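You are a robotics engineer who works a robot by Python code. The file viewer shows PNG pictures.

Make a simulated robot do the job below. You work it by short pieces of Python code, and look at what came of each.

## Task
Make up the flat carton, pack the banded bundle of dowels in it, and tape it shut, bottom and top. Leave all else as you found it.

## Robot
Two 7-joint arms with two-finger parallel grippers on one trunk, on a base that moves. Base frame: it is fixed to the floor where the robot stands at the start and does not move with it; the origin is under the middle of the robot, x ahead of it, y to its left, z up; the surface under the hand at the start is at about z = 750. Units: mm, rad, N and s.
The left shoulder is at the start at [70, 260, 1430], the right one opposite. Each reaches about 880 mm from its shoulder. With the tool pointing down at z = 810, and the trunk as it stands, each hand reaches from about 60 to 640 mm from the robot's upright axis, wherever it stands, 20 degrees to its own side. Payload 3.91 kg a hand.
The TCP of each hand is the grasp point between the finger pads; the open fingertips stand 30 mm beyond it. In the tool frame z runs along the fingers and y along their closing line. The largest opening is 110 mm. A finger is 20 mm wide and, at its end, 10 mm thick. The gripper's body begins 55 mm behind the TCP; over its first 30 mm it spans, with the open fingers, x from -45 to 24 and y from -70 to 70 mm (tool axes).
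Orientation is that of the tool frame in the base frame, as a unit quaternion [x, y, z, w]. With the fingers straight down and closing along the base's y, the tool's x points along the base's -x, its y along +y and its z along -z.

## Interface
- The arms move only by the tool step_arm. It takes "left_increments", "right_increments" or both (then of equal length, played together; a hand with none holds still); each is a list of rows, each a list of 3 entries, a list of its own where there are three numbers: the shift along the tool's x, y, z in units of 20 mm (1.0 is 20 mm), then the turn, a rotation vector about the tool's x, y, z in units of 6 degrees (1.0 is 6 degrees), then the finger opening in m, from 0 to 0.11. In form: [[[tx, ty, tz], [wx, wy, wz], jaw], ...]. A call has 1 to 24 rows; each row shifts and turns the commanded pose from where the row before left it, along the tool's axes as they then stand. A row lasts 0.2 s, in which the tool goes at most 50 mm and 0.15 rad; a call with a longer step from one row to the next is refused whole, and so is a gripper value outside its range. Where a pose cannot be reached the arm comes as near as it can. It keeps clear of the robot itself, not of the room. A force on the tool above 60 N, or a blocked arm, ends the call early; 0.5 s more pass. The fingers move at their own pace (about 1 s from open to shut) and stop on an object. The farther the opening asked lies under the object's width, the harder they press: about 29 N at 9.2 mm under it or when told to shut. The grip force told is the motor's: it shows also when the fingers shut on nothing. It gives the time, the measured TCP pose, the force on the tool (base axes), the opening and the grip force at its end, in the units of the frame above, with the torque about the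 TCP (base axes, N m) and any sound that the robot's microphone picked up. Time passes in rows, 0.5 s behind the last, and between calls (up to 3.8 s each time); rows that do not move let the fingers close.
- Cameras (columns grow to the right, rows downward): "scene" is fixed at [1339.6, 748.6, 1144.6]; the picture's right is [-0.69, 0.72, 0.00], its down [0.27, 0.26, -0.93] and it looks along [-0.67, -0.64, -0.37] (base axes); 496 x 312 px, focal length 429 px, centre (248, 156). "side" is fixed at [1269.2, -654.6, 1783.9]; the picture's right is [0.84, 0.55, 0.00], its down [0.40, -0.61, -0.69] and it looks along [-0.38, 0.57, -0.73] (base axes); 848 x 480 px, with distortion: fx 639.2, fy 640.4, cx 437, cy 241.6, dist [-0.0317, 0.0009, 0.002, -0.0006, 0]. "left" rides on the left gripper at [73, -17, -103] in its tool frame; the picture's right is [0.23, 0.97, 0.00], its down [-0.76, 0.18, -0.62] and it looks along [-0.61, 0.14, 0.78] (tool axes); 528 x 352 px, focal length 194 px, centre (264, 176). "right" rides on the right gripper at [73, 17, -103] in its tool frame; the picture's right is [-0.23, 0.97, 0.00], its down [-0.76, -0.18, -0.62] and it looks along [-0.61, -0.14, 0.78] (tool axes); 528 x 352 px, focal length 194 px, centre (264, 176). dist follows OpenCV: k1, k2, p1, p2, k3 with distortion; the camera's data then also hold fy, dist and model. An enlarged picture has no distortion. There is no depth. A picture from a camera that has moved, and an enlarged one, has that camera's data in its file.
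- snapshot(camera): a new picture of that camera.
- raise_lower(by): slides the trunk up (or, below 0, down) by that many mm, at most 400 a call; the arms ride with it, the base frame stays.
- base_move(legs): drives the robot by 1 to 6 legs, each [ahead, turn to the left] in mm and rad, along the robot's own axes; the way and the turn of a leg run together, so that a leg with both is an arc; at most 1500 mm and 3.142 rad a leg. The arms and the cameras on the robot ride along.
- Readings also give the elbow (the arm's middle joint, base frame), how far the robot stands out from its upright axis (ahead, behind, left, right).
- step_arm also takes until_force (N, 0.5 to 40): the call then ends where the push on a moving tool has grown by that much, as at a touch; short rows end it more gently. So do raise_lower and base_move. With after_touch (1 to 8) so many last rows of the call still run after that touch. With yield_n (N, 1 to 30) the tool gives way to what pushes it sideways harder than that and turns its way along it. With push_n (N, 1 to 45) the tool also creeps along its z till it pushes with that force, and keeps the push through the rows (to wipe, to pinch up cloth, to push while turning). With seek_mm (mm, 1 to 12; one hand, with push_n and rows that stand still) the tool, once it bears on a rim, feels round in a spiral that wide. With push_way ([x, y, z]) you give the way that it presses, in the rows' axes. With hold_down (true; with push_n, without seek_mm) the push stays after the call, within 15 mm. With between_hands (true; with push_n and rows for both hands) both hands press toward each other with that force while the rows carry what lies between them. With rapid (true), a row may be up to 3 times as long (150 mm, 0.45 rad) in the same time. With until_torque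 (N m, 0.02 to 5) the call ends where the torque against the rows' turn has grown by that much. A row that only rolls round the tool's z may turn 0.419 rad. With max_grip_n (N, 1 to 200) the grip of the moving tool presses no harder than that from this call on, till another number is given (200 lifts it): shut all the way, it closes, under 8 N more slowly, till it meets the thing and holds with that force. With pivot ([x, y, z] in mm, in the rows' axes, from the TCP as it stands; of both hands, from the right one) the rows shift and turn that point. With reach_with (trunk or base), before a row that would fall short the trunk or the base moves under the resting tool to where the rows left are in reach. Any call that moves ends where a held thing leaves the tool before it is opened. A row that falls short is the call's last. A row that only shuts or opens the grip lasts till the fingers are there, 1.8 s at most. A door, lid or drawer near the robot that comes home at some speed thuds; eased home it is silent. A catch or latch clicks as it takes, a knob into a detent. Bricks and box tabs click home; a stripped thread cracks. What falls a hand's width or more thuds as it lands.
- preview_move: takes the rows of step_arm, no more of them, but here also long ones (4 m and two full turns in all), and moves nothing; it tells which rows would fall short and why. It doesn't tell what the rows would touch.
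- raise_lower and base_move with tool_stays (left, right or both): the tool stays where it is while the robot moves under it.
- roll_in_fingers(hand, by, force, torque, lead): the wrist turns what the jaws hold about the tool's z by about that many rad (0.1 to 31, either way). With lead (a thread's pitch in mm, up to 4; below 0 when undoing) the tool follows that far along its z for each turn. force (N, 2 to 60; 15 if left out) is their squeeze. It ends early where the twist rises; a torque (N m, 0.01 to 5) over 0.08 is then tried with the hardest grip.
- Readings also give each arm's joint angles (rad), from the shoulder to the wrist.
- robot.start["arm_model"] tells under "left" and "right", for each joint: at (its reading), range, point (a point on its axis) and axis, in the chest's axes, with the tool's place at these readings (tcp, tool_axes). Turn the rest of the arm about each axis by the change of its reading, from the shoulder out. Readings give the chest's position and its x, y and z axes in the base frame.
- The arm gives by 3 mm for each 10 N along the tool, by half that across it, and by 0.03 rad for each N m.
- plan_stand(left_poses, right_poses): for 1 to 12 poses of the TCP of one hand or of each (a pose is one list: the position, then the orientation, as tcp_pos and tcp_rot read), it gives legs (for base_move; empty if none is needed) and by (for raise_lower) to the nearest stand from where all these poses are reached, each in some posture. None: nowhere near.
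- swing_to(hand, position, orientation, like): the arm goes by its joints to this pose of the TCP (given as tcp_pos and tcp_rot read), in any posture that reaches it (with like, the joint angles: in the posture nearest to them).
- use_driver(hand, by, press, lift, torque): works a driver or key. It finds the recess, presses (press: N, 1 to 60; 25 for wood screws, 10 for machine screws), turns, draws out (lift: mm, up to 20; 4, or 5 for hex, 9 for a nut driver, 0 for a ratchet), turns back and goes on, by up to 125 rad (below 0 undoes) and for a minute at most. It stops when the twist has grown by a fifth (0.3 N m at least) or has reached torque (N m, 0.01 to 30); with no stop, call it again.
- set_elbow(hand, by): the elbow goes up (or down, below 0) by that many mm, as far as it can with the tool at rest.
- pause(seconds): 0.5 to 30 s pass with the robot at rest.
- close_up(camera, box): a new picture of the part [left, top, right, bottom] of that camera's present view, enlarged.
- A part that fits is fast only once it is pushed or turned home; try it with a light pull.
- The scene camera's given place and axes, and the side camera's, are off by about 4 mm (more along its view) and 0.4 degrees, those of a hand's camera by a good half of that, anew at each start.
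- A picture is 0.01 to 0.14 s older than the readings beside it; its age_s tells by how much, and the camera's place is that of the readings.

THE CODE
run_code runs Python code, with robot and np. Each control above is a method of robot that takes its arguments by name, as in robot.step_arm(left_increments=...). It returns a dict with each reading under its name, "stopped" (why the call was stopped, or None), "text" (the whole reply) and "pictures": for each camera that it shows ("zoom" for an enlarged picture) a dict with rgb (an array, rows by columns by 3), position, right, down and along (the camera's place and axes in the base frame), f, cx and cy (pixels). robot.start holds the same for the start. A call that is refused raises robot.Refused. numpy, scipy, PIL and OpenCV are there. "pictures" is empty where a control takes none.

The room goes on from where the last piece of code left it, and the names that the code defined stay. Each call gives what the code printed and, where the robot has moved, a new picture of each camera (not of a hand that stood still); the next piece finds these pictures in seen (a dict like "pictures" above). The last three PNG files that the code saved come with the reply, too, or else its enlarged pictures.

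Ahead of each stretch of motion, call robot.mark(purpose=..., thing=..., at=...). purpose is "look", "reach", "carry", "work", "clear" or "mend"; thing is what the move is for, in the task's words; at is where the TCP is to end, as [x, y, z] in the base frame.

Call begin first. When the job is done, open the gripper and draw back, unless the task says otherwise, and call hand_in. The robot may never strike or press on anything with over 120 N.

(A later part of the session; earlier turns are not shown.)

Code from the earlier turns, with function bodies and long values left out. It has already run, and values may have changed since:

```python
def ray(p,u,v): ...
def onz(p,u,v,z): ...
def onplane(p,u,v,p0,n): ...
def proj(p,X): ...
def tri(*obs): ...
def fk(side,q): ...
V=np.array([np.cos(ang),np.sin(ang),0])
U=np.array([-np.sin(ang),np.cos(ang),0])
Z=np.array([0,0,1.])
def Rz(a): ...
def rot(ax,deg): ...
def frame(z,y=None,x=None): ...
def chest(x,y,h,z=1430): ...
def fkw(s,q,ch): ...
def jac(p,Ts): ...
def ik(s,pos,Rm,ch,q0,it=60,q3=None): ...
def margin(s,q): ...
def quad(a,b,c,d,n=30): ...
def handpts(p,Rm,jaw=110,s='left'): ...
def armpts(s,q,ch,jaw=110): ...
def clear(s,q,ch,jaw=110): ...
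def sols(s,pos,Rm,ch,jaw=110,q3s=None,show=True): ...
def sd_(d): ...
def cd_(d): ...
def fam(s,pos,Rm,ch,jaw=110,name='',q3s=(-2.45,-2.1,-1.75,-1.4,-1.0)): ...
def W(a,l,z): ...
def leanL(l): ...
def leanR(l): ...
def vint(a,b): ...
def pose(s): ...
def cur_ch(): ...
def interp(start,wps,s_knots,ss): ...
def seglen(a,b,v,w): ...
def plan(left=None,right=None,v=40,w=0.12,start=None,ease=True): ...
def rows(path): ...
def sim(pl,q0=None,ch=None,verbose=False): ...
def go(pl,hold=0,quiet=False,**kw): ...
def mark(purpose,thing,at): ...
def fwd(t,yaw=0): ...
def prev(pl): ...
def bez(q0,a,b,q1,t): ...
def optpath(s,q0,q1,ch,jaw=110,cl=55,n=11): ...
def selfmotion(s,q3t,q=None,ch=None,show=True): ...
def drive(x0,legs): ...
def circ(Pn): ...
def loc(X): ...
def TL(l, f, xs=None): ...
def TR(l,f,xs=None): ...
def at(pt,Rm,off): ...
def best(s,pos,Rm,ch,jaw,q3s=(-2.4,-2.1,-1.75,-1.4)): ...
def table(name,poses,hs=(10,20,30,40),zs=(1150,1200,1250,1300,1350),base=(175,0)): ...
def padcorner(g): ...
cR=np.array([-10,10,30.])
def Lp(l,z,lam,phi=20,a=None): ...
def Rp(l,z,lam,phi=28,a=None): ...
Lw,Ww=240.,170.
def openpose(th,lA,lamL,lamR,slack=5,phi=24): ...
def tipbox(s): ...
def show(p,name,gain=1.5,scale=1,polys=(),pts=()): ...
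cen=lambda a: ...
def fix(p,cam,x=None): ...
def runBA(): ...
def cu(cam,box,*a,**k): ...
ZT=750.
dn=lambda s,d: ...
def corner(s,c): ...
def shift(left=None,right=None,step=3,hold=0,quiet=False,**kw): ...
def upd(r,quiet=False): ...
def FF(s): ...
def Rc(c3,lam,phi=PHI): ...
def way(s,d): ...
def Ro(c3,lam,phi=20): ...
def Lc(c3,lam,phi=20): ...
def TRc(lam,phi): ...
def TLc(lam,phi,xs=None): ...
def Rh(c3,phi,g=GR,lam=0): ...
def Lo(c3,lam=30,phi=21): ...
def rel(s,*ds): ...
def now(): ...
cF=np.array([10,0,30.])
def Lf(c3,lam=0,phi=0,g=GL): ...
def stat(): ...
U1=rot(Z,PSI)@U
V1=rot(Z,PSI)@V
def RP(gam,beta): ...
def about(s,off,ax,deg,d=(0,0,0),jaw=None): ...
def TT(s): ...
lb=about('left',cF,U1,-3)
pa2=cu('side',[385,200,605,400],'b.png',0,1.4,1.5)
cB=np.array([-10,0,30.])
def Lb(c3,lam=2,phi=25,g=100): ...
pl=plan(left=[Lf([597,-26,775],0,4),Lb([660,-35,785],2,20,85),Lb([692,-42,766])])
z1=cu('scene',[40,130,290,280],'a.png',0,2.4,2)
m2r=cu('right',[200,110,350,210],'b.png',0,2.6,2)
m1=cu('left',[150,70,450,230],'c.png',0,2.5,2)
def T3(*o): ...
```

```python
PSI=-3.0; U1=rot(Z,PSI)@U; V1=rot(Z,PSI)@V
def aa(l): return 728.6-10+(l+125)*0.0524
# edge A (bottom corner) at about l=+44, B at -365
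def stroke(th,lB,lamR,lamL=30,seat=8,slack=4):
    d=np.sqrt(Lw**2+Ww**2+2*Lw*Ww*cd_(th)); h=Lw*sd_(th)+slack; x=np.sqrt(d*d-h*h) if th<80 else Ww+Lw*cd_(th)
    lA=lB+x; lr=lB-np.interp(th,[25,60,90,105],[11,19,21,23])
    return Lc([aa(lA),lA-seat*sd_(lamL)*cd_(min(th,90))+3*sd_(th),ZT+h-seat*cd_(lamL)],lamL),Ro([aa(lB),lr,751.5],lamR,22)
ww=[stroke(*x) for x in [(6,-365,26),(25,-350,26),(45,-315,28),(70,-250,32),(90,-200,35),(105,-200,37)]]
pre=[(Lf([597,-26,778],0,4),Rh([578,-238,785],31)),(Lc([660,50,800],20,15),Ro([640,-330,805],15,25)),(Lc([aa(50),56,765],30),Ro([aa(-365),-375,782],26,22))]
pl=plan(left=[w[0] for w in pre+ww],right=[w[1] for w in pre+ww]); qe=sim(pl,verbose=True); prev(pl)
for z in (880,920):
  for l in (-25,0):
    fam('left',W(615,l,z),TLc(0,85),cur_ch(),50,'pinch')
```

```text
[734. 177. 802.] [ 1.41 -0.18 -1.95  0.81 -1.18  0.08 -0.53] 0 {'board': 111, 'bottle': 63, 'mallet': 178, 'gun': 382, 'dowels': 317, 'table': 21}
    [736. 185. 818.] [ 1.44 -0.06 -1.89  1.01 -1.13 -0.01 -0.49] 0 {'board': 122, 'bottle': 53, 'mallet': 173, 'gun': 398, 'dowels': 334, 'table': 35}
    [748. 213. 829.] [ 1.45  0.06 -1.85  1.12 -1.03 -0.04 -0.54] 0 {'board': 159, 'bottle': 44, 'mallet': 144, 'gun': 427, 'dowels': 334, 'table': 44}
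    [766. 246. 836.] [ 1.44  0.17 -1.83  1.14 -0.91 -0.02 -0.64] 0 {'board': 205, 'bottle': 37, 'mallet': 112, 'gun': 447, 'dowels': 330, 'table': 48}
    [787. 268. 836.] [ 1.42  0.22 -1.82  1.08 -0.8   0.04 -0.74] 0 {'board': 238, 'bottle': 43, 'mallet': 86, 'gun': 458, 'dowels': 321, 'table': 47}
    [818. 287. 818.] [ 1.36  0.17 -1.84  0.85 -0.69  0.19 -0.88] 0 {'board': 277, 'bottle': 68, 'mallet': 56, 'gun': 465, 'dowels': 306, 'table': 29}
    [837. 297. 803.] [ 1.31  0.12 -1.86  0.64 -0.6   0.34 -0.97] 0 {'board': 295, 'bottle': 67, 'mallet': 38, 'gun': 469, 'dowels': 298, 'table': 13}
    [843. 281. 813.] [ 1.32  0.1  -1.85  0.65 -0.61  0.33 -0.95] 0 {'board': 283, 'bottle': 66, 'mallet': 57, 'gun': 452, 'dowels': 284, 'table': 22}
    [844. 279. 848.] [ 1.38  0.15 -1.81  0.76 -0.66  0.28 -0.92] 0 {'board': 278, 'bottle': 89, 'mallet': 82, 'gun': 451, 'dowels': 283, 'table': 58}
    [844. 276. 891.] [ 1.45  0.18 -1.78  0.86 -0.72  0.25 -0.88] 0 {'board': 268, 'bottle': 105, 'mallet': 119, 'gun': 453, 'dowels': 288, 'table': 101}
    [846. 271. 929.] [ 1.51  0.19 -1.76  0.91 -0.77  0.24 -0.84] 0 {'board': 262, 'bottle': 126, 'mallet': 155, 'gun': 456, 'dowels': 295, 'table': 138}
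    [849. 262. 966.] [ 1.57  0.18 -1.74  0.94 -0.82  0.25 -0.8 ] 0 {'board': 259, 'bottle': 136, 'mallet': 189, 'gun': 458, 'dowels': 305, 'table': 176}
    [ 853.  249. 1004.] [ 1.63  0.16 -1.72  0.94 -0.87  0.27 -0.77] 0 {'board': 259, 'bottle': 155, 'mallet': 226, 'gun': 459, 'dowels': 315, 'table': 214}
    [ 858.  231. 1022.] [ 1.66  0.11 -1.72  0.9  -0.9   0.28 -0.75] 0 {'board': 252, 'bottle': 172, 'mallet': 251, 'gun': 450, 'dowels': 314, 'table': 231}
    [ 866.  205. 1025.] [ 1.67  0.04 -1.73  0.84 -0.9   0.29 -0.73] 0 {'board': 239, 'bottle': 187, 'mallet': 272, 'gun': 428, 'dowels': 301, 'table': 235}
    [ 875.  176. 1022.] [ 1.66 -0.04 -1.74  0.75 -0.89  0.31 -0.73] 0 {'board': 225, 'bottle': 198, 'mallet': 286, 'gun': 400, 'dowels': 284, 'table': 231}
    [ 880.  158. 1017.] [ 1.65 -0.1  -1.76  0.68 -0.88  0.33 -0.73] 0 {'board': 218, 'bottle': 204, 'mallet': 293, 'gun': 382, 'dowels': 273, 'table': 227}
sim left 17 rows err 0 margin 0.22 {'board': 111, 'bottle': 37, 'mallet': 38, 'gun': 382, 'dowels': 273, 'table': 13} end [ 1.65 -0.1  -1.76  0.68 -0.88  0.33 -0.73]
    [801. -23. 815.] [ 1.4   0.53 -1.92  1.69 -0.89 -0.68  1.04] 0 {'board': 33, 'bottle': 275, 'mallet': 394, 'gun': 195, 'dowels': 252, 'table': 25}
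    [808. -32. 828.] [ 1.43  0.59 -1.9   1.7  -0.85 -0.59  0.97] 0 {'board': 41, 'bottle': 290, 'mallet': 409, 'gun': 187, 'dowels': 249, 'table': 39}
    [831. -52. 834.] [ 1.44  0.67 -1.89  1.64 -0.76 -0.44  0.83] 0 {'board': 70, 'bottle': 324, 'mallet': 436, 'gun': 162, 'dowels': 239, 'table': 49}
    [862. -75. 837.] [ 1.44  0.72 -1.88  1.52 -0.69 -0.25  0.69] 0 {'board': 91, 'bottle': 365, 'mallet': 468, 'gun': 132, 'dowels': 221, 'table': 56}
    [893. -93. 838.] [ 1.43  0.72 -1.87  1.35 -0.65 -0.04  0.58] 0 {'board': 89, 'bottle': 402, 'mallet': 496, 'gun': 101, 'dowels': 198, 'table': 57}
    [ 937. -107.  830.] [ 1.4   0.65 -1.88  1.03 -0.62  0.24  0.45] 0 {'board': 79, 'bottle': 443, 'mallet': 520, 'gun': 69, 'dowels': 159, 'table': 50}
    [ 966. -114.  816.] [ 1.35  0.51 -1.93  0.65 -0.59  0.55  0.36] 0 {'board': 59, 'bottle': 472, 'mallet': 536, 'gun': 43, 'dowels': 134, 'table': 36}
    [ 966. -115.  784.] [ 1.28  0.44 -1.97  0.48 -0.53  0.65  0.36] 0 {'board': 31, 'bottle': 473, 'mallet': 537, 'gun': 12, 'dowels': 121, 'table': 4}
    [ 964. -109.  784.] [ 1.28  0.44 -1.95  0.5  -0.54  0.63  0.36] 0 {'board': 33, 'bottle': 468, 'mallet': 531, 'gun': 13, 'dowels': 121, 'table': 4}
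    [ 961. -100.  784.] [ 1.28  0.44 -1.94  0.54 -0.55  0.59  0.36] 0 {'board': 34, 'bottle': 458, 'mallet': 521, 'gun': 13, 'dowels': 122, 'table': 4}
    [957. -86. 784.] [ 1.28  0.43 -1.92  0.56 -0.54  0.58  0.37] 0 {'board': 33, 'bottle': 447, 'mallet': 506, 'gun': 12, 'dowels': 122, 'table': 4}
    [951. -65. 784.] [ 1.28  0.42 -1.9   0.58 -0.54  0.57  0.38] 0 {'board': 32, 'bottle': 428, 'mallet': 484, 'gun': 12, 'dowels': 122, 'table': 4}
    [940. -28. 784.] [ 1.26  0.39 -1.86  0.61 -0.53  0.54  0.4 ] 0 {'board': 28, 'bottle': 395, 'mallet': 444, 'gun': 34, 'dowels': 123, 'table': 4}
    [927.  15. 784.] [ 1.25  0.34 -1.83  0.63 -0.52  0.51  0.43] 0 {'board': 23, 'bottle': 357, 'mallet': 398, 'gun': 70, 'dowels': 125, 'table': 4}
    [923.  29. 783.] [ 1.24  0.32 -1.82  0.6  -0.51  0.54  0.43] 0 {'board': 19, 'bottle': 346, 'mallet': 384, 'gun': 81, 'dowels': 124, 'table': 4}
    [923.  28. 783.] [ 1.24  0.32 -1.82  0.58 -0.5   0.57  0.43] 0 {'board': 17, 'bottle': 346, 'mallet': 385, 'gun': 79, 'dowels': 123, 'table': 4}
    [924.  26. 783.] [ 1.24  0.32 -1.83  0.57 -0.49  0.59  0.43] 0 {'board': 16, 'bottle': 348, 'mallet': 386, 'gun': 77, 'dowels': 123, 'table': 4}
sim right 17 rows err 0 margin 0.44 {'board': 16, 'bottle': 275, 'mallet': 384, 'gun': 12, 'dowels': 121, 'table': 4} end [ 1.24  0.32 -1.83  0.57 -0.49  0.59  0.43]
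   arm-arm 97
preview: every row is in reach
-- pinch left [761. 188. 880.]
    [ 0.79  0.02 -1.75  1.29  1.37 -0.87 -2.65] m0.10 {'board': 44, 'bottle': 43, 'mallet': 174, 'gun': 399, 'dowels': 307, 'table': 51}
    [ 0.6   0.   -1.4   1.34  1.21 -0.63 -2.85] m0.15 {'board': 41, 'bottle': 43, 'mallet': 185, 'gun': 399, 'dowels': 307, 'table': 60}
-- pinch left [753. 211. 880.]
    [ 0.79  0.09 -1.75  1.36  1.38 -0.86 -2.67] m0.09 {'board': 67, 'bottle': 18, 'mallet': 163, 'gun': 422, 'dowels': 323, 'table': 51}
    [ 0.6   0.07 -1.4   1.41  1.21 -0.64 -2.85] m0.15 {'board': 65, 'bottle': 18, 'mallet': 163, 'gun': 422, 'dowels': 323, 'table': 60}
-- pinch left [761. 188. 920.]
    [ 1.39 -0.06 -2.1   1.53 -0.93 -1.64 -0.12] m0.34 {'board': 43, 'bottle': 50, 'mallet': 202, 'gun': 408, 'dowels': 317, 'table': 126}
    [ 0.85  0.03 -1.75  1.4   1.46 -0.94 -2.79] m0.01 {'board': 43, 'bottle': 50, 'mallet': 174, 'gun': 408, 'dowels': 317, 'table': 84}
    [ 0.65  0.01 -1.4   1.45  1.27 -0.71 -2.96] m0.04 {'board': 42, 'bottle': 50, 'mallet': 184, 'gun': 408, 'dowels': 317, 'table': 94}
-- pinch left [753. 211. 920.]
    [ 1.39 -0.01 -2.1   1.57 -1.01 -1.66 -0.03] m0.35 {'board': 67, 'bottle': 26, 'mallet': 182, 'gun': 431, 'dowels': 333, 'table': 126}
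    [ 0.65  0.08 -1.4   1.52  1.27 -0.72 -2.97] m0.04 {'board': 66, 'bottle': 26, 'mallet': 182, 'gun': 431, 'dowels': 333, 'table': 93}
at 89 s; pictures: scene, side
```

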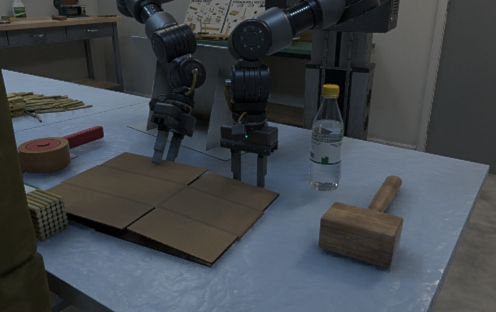

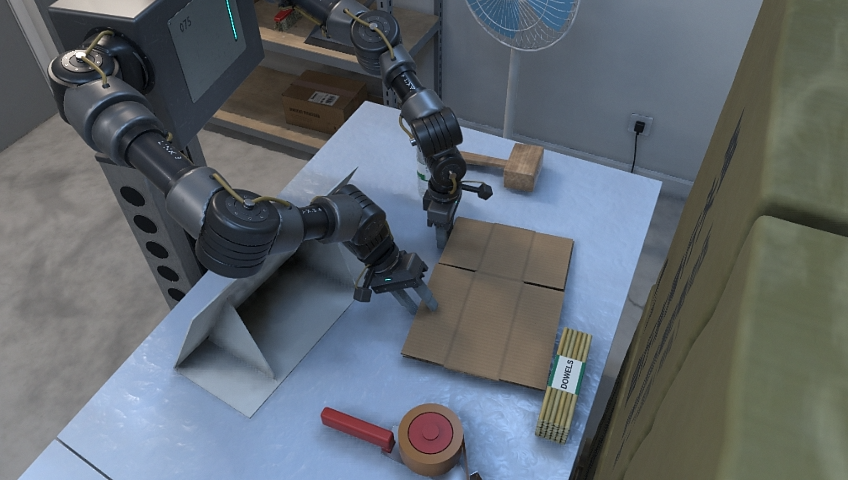

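```python
cW=np.array([-10,-10,30.])
def Lw_(c3,lam,phi=24): Rm=TLc(lam,phi); return (at(W(*c3),Rm,cW),Rm,0.)
def Rc(c3,lam,phi=24): Rm=TRc(lam,phi); return (at(W(*c3),Rm,cR),Rm,0.)
def aa(l): return 726+(l-45)*0.0524
def stroke2(th,lA,lamL,slack=4):
    d=np.sqrt(Lw**2+Ww**2+2*Lw*Ww*cd_(th)); h=Ww*sd_(th)+slack; x=np.sqrt(d*d-h*h); lB=lA-x
    return Lw_([aa(lA),lA+np.interp(th,[35,60,90],[9,15,18]),751],lamL),Rc([aa(lB)-2,lB+2.5-5*sd_(th),754+h-16.6],10)
pre=[(Lf([596,-26,780],0,4,40),Rh([574,-238,785],31)),(Lw_([665,45,805],20,18),Rc([640,-345,805],6,26)),(Lw_([726,55,765],33),Rc([703,-374,780],10))]
ww=[stroke2(*x) for x in [(5.6,45,33,0),(25,40,33),(50,32,37),(75,24,42),(100,18,46)]]
pl=plan(left=[w[0] for w in pre+ww],right=[w[1] for w in pre+ww]); qe=sim(pl)
mark('reach','flat carton',ww[0][1][0])
# the left hand still presses about 10 mm deep: allow for it in its first row
p,Rm=pose('left')
go(plan(left=[w[0] for w in pre],right=[w[1] for w in pre],start={'left':(p-Z*9.5,Rm,45)},v=35)); now()
def stat(): print('   L',corner('left',cW),FF('left'),' R',corner('right',cR),FF('right'))
stat()
z1=cu('scene',[40,130,290,280],'a.png',0,2.2,2)
m1=cu('left',[160,40,370,180],'b.png',0,1.8,1.5)
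m2r=cu('right',[165,70,375,210],'c.png',0,2.2,1.5)
```

```text
sim left 15 rows err 0 margin 0.22 {'board': 112, 'bottle': 32, 'mallet': 11, 'gun': 383, 'dowels': 309, 'table': 4} end [ 1.17  0.09 -1.85  0.38 -0.33  0.7  -1.06]
sim right 15 rows err 0 margin 0.51 {'board': 30, 'bottle': 274, 'mallet': 384, 'gun': 46, 'dowels': 135, 'table': 10} end [ 1.61  0.35 -1.82  1.15 -0.96 -0.05  0.79]
   arm-arm 98
l [833.2 308.5 794.2] F [ 0.2  0.3 -0.7] T [-0.01  0.    0.02] gap 0.0 22.5 q [ 1.28  0.2  -1.84  0.72 -0.5   0.34 -1.01]
r [ 968.1 -125.7  807. ] F [0.  0.8 0.8] T [-0.01 -0.03  0.  ] gap 0.0 23.2 q [ 1.38  0.56 -1.89  0.88 -0.68  0.12  0.42]
   err l [ 0.8  0.7 -2.8] 1.3 deg
   err r [ 2.  -1.  -2.5] 0.4 deg
{'left': {'board': 311, 'bottle': 69, 'mallet': 19, 'gun': 499, 'dowels': 323, 'table': 16}, 'right': {'board': 71, 'bottle': 461, 'mallet': 533, 'gun': 55, 'dowels': 134, 'table': 28}}
   L [726.3  55.6 762.1] [ 0.3  0.2 -0.7]  R [ 704.7 -375.6  777.6] [0.3 0.8 0.8]
at 91 s; pictures: scene, right, left, side, a.png, b.png, c.png
```

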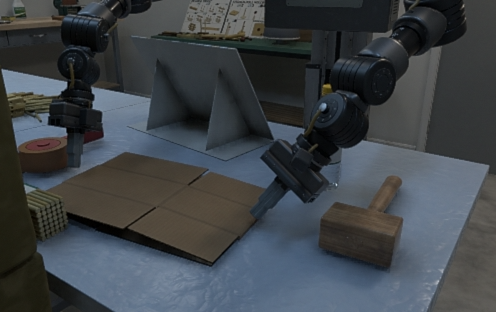

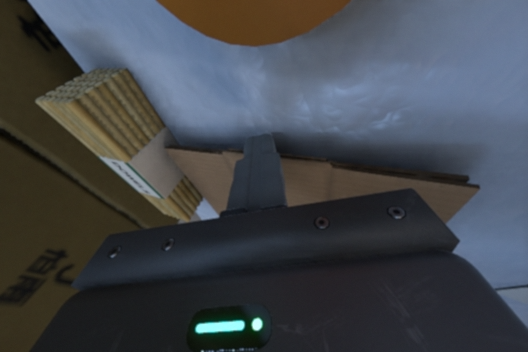

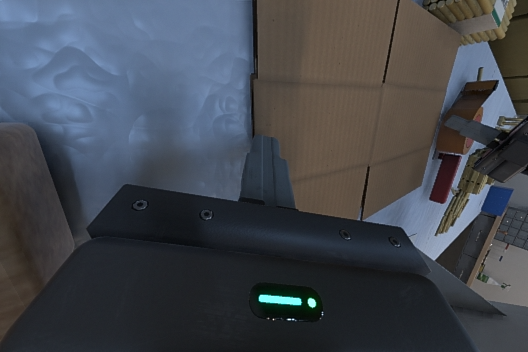

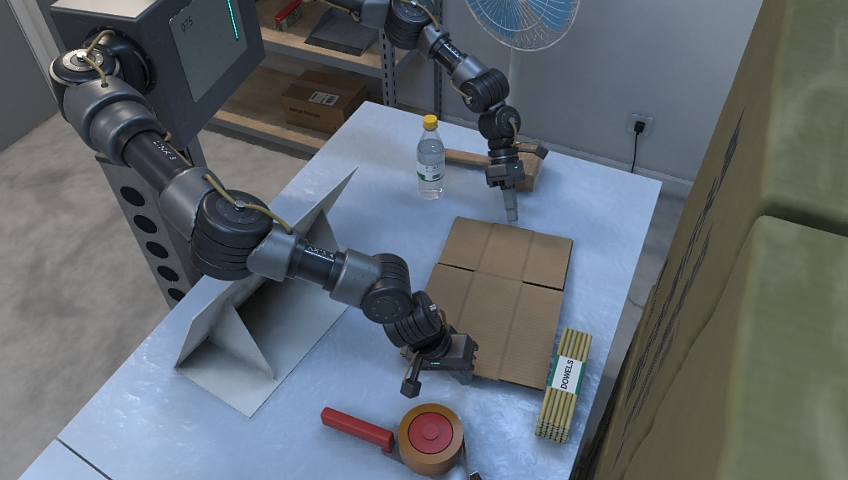

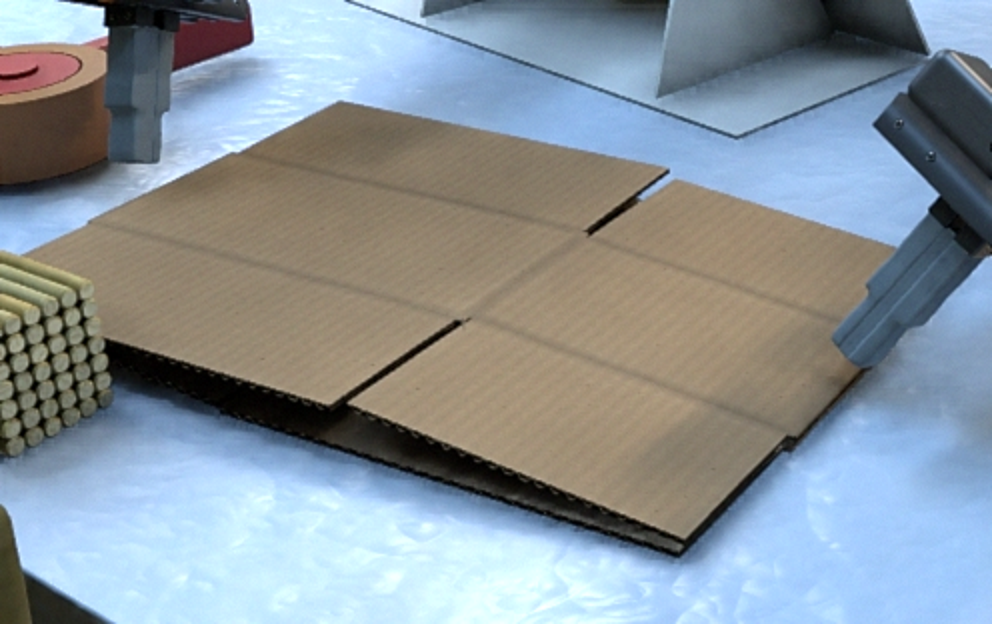

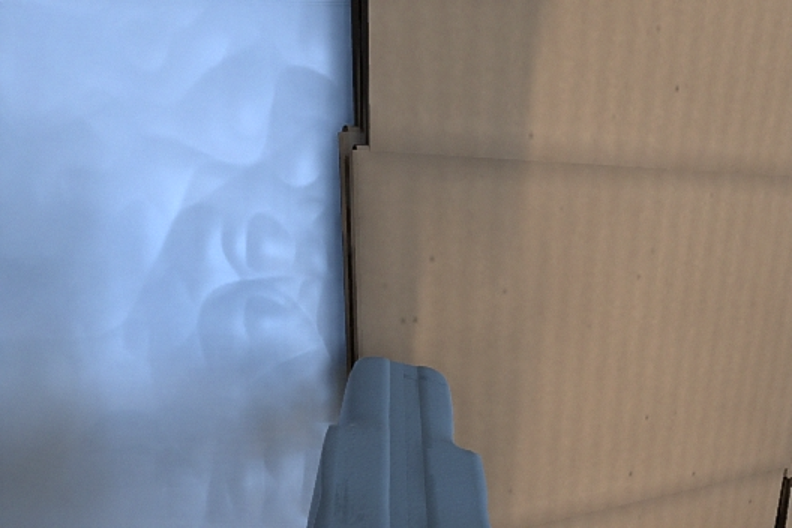

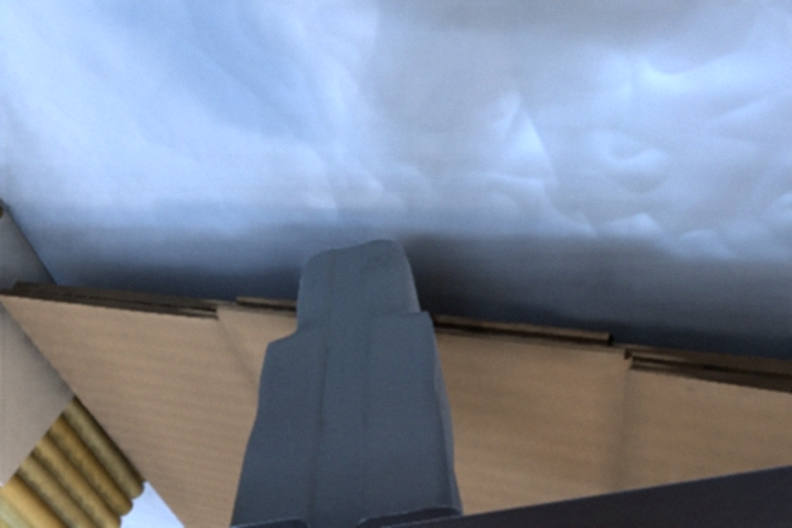

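```python
print(loc(onz(m1,356/1.5,340/1.5,756.5)),loc(onz(m2r,450/1.5,337/1.5,773)))
mark('work','flat carton',ww[1][1][0])
go(plan(left=[Lw_([726,54.5,750.5],33),Lw_([726,53,750],33)],right=[Rc([703,-371,756],10),Rc([703,-359.5,756],10)],v=7),hold=1); stat()
go(plan(left=rel('left',-U1*1,-U1*2.5,-U1*5),right=rel('right',U1*2+Z*15,U1*5+Z*35,U1*10+Z*57),v=10),hold=2); stat()
z1=cu('scene',[40,100,310,280],'a.png',0,2.2,2)
```

```text
[744.6  45.  756.5] [ 702.6 -363.3  773. ]
l [831.4 307.3 783.2] F [-1.7  5.7  2.9] T [ 0.08 -0.01 -0.01] gap 0.0 22.6 q [ 1.25  0.2  -1.83  0.72 -0.47  0.3  -1.02]
r [ 959.5 -114.1  787.7] F [ 2.4 -6.8  0.1] T [-0.16 -0.05 -0.09] gap 0.0 22.2 q [ 1.34  0.52 -1.89  0.87 -0.66  0.09  0.43]
   err l [-1.7  1.4  1.2] 0.6 deg
   err r [-1.6 -3.1  2.2] 0.9 deg
   L [725.1  55.  751.2] [0.4 5.9 2.9]  R [ 700.6 -362.3  758. ] [-0.1 -7.2  0.1]
l [832.4 304.9 783.8] F [-2.5  5.7  3.3] T [ 0.11  0.04 -0.01] gap 0.0 22.6 q [ 1.25  0.19 -1.83  0.72 -0.47  0.3  -1.02]
r [ 957.2 -103.2  847.7] F [ 1.  -5.3  0.4] T [-0.11  0.02 -0.03] gap 0.0 22.5 q [ 1.47  0.57 -1.91  1.03 -0.74  0.06  0.51]
  | left_mean force: [-2.18, 6.3, 4.23] / right_mean force: [1.98, -4.52, 0.55]
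   err l [-0.5  2.4  0.6] 0.1 deg
   err r [0.6 1.3 3. ] 0.2 deg
   L [725.2  52.4 751.7] [-0.4  6.2  3.3]  R [ 702.2 -351.2  818.1] [-0.9 -5.3  0.4]
at 95 s; pictures: scene, right, left, side, a.png
```

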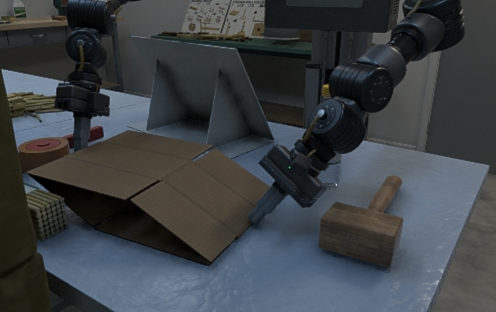

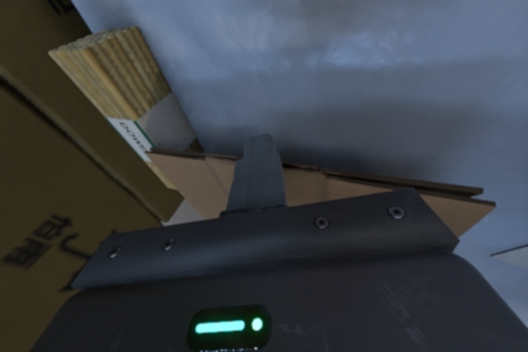

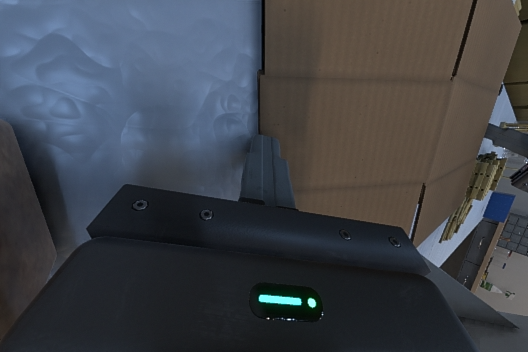

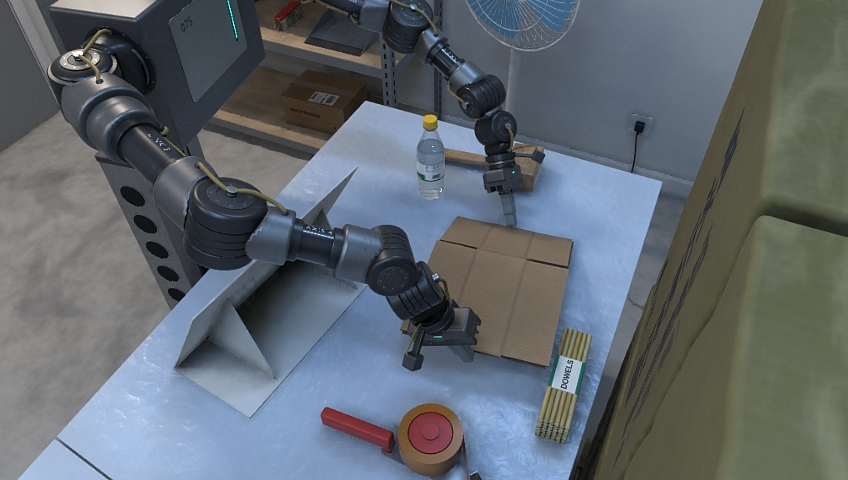

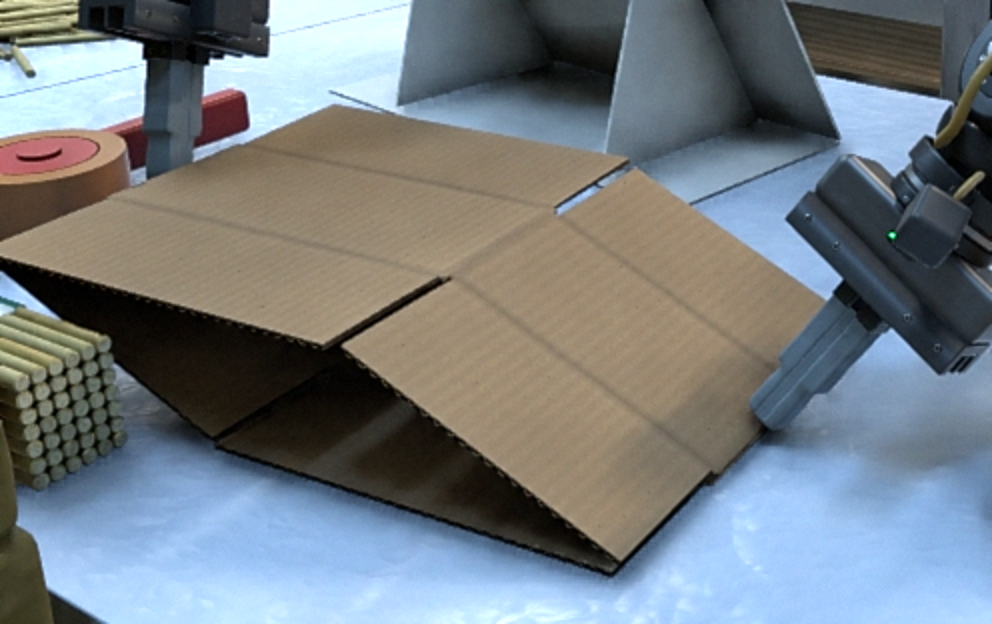

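```python
wl=[Lw_([725,l,751.5],lam) for l,lam in [(51,34),(49,36),(46,39),(43,42),(41,44),(40,45)]]
wr=[Rc([702+(l+351)*.052,l,z],10) for l,z in [(-336,846),(-316,871),(-290,890),(-260,901),(-220,904),(-192,899)]]
pl=plan(left=wl,right=wr,v=16); sim(pl); 
mark('work','flat carton',wr[-1][0]); go(pl,hold=4); stat()
z1=cu('scene',[40,40,380,290],'a.png',0,2.2,2)
pa2=cu('side',[385,130,605,350],'b.png',0,1.4,1.5)
```

```text
sim left 14 rows err 0 margin 0.41 {'board': 309, 'bottle': 57, 'mallet': 8, 'gun': 487, 'dowels': 312, 'table': 4} end [ 1.19  0.12 -1.84  0.44 -0.35  0.65 -1.06]
sim right 14 rows err 0 margin 0.53 {'board': 105, 'bottle': 309, 'mallet': 382, 'gun': 95, 'dowels': 140, 'table': 75} end [ 1.59  0.36 -1.83  1.15 -0.94 -0.06  0.79]
   arm-arm 252
l [836.7 296.4 778.8] F [-2.6  3.6  1.6] T [ 0.06  0.07 -0.03] gap 0.0 23.0 q [ 1.19  0.12 -1.86  0.44 -0.33  0.65 -1.03]
r [909.   50.2 930.8] F [ 0.5 -0.6  0.5] T [0.09 0.03 0.08] gap 0.0 22.6 q [ 1.6   0.37 -1.83  1.17 -0.93 -0.06  0.8 ]
  | left_mean force: [-2.24, 3.15, 1.72] / right_mean force: [0.19, -1.32, 0.67]
   err l [ 1.  -3.1 -2.6] 0.3 deg
   err r [-1.3  1.4  2.3] 0.7 deg
   L [724.8  36.8 748.9] [-1.2  4.3  1.6]  R [ 709.4 -189.9  901.5] [ 0.3 -0.7  0.5]
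at 99 s; pictures: scene, right, left, side, a.png, b.png
```

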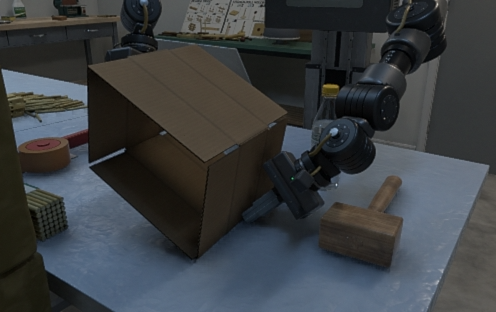

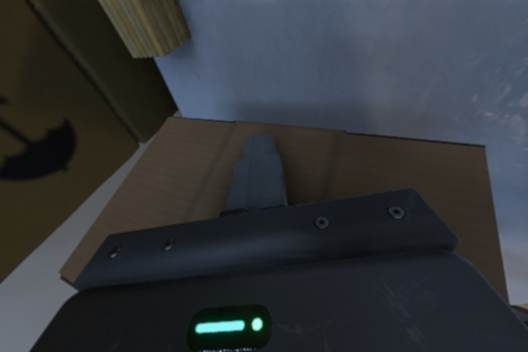

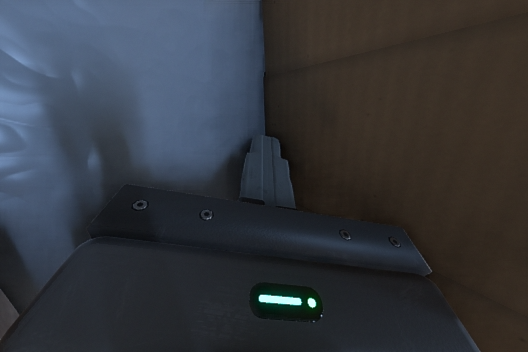

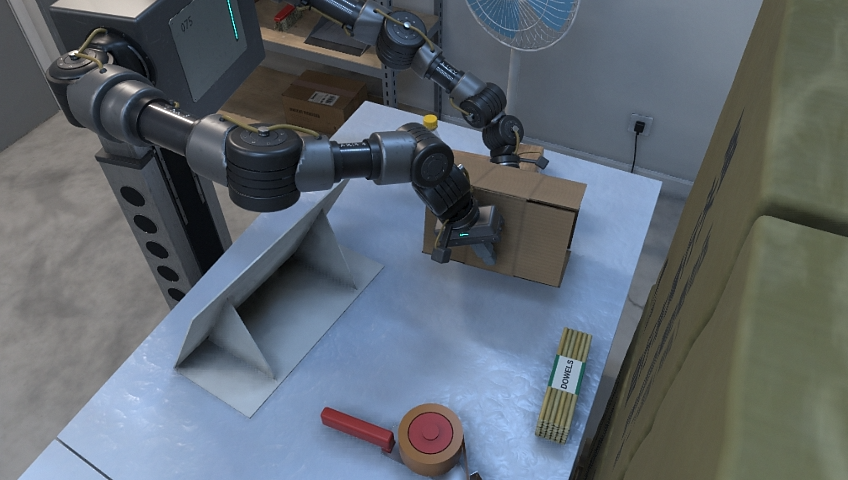

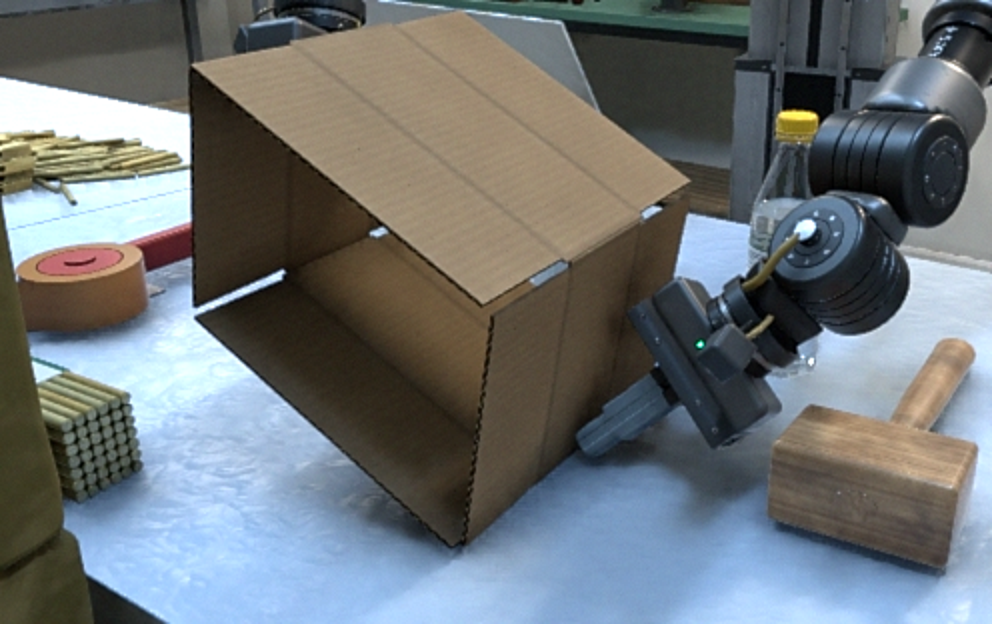

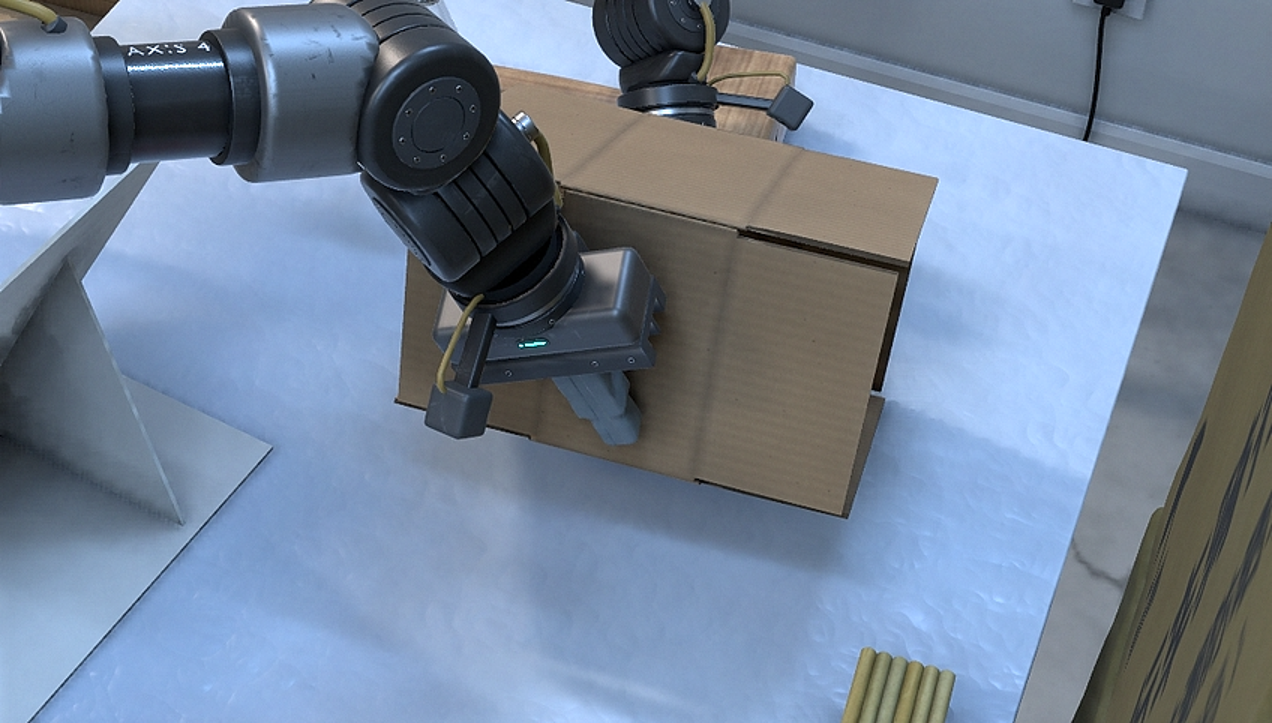

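```python
Bf,e1=T3((z1,191,65,2),(pa2,909,262,1.5)); Tf,e2=T3((z1,483,304,2),(pa2,938,178,1.5)); Cf,e3=T3((z1,194,317,2),(pa2,847,517,1.5)); Af,e4=T3((z1,452,546,2),(pa2,884,397,1.5))
print(Bf,Tf,Cf,Af,e1,e2,e3,e4)
w1,_=T3((z1,191,70,2),(pa2,897,269,1.5)); w0,_=T3((z1,193,306,2),(pa2,843,513,1.5)); print(w1,w0)
an=lambda a,b:np.degrees(np.arctan2(b[2]-a[2],-(b[1]-a[1])))
print('tilt',an(Af,Cf),an(Tf,Bf),'W',an(w0,w1),an(Af,Tf),np.linalg.norm(Bf-Tf),np.linalg.norm(w1-w0))
```

```text
[ 856.5 -171.9 1036.8] [875.9  32.2 923.7] [ 850.9 -204.3  866.2] [870.7   0.7 754.6] [0.3, 0.3] [0.3, 0.3] [0.0, 0.0] [0.4, 0.4]
[ 851.6 -176.  1033.4] [ 847.9 -207.1  872.4]
tilt 28.563441325007876 28.992595703900136 W 100.93303707630386 100.55213055030416 234.14691968932664 164.01798681851952
at 99 s; pictures: none, as the robot has not moved
```

```python
GC=50.; cC=np.array([-10,GC/2,30.])
def Rk(c3,lam=30,phi=20): Rm=rot(Z,PSI)@TR(lam,phi,V); return (at(W(*c3),Rm,cC),Rm,GC)
mark('mend','flat carton',Rk([700,-300,915])[0])
pl=plan(right=[Rc([707,-235,899],10),Rc([704,-280,899],10),Rc([703,-300,905],10)],v=11); sim(pl); go(pl); stat()
z1=cu('scene',[40,40,380,290],'a.png',0,2.2,2)
pa2=cu('side',[385,130,605,350],'b.png',0,1.4,1.5)
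```

```text
sim right 12 rows err 0 margin 0.54 {'board': 149, 'bottle': 313, 'mallet': 386, 'gun': 173, 'dowels': 172, 'table': 148} end [ 1.62  0.55 -1.86  1.19 -0.9   0.02  0.65]
   arm-arm 253
l [836.6 294.  778.4] F [-0.5 -0.4  1.5] T [-0.03  0.02  0.04] gap 0.0 22.5 q [ 1.18  0.11 -1.86  0.44 -0.32  0.66 -1.03]
r [940.3 -56.7 934.2] F [ 0.2 -0.7 -0.5] T [ 0.03 -0.03  0.02] gap 0.0 23.2 q [ 1.61  0.56 -1.83  1.19 -0.92  0.01  0.64]
   err r [-0.3 -1.5 -0.3] 0.4 deg
   L [723.8  34.4 748.5] [-0.6 -0.2  1.5]  R [ 702.  -301.4  904.7] [-0.1 -0.7 -0.5]
at 103 s; pictures: scene, right, side, a.png, b.png
```

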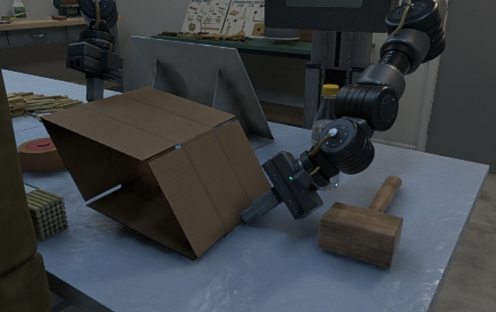

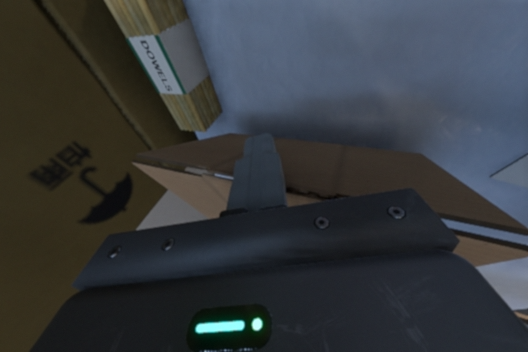

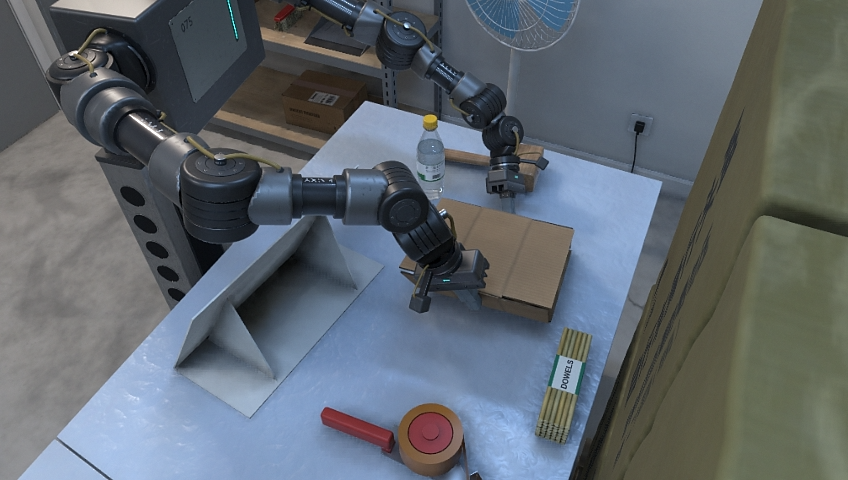

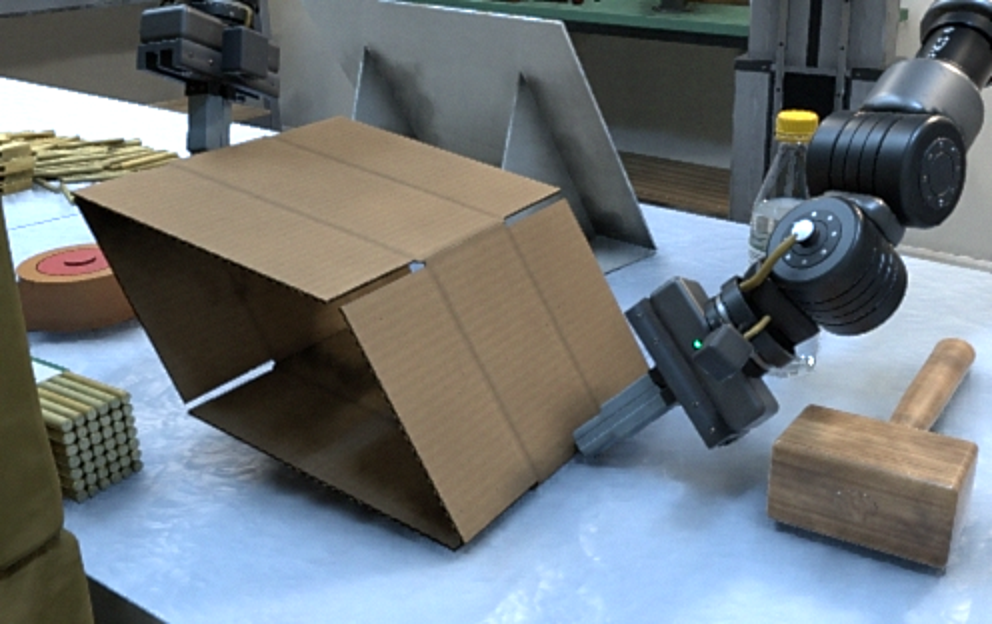

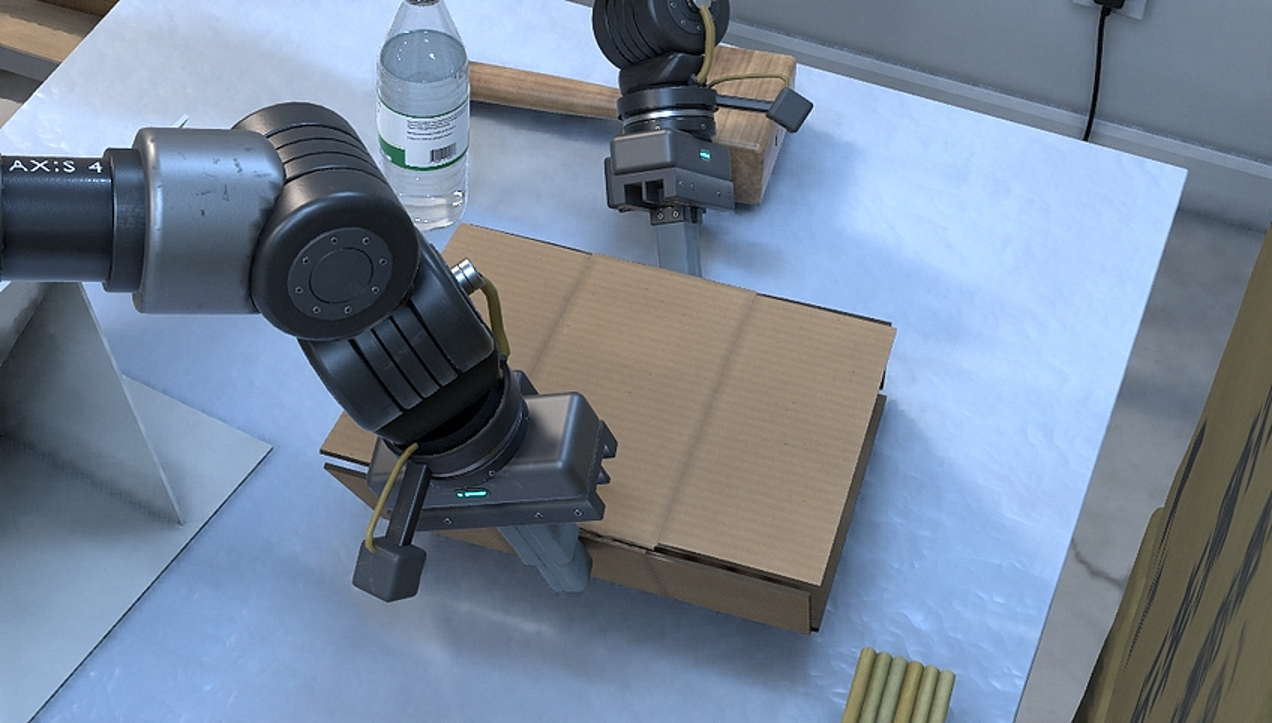

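```python
Bf,e1=T3((z1,72,191,2),(pa2,822,585,1.5)); Tf,e2=T3((z1,328,300,2),(pa2,896,327,1.5)); Cf,e3=T3((z1,187,410,2),(pa2,818,630,1.5)); Af,e4=T3((z1,453,548,2),(pa2,886,397,1.5))
Bn,_=T3((z1,337,116,2),(pa2,319,451,1.5)); Tn,_=T3((z1,560,188,2),(pa2,461,223,1.5))
print(Bf,Tf,Cf,Af,Bn,Tn,e1,e2,e3,e4)
w1,_=T3((z1,75,198,2),(pa2,810,591,1.5)); w0,_=T3((z1,186,403,2),(pa2,811,633,1.5)); print(w1,w0)
print('tilt',an(Af,Cf),an(Tf,Bf),'W',an(w0,w1),an(Af,Tf))
m2r=cu('right',[165,100,375,240],'c.png',0,2.2,1.5)
```

```text
[ 838.8 -312.6  937.5] [862.8 -82.8 902.5] [ 846.7 -228.   789.1] [871.8   1.9 754. ] [ 566.6 -287.   939.7] [591.3 -55.  904.9] [0.8, 0.8] [0.1, 0.1] [0.3, 0.3] [0.2, 0.2]
[ 834.4 -314.3  931.7] [ 842.6 -232.7  791.5]
tilt 8.680604336247596 8.659958171860515 W 59.799495865795734 60.300845572449994
at 103 s; pictures: c.png
```

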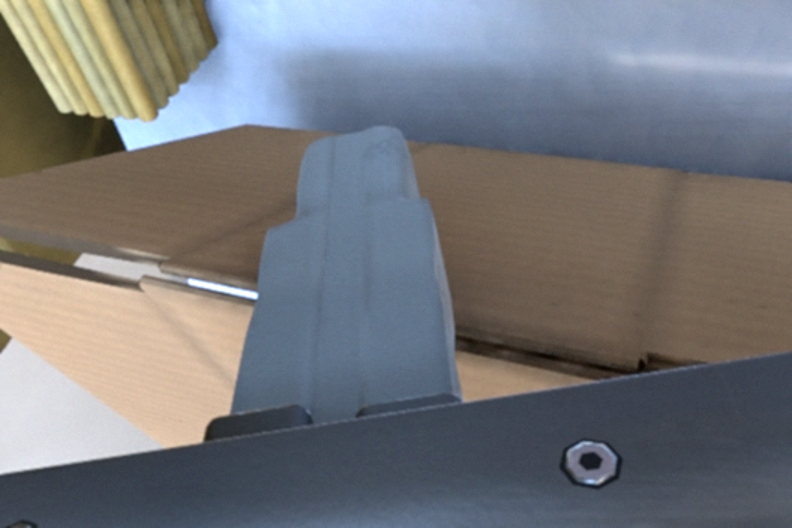

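```python
r=upd(robot.pause(seconds=1.5)); 
z1=cu('scene',[40,40,380,290],'a.png',0,2.2,2)
```

```text
l [836.6 294.  778.4] F [-0.2 -0.5  1.6] T [-0.04 -0.04  0.01] gap 0.0 23.0 q [ 1.18  0.11 -1.86  0.44 -0.32  0.66 -1.03]
r [940.2 -56.6 934.4] F [ 0.9 -0.9 -0.6] T [-0.02 -0.01  0.03] gap 0.0 22.6 q [ 1.61  0.56 -1.83  1.19 -0.92  0.    0.64]
  | left_mean force: [-0.04, -0.18, 1.05] / right_mean force: [0.13, -0.91, 0.05]
at 104 s; pictures: scene, side, a.png
```

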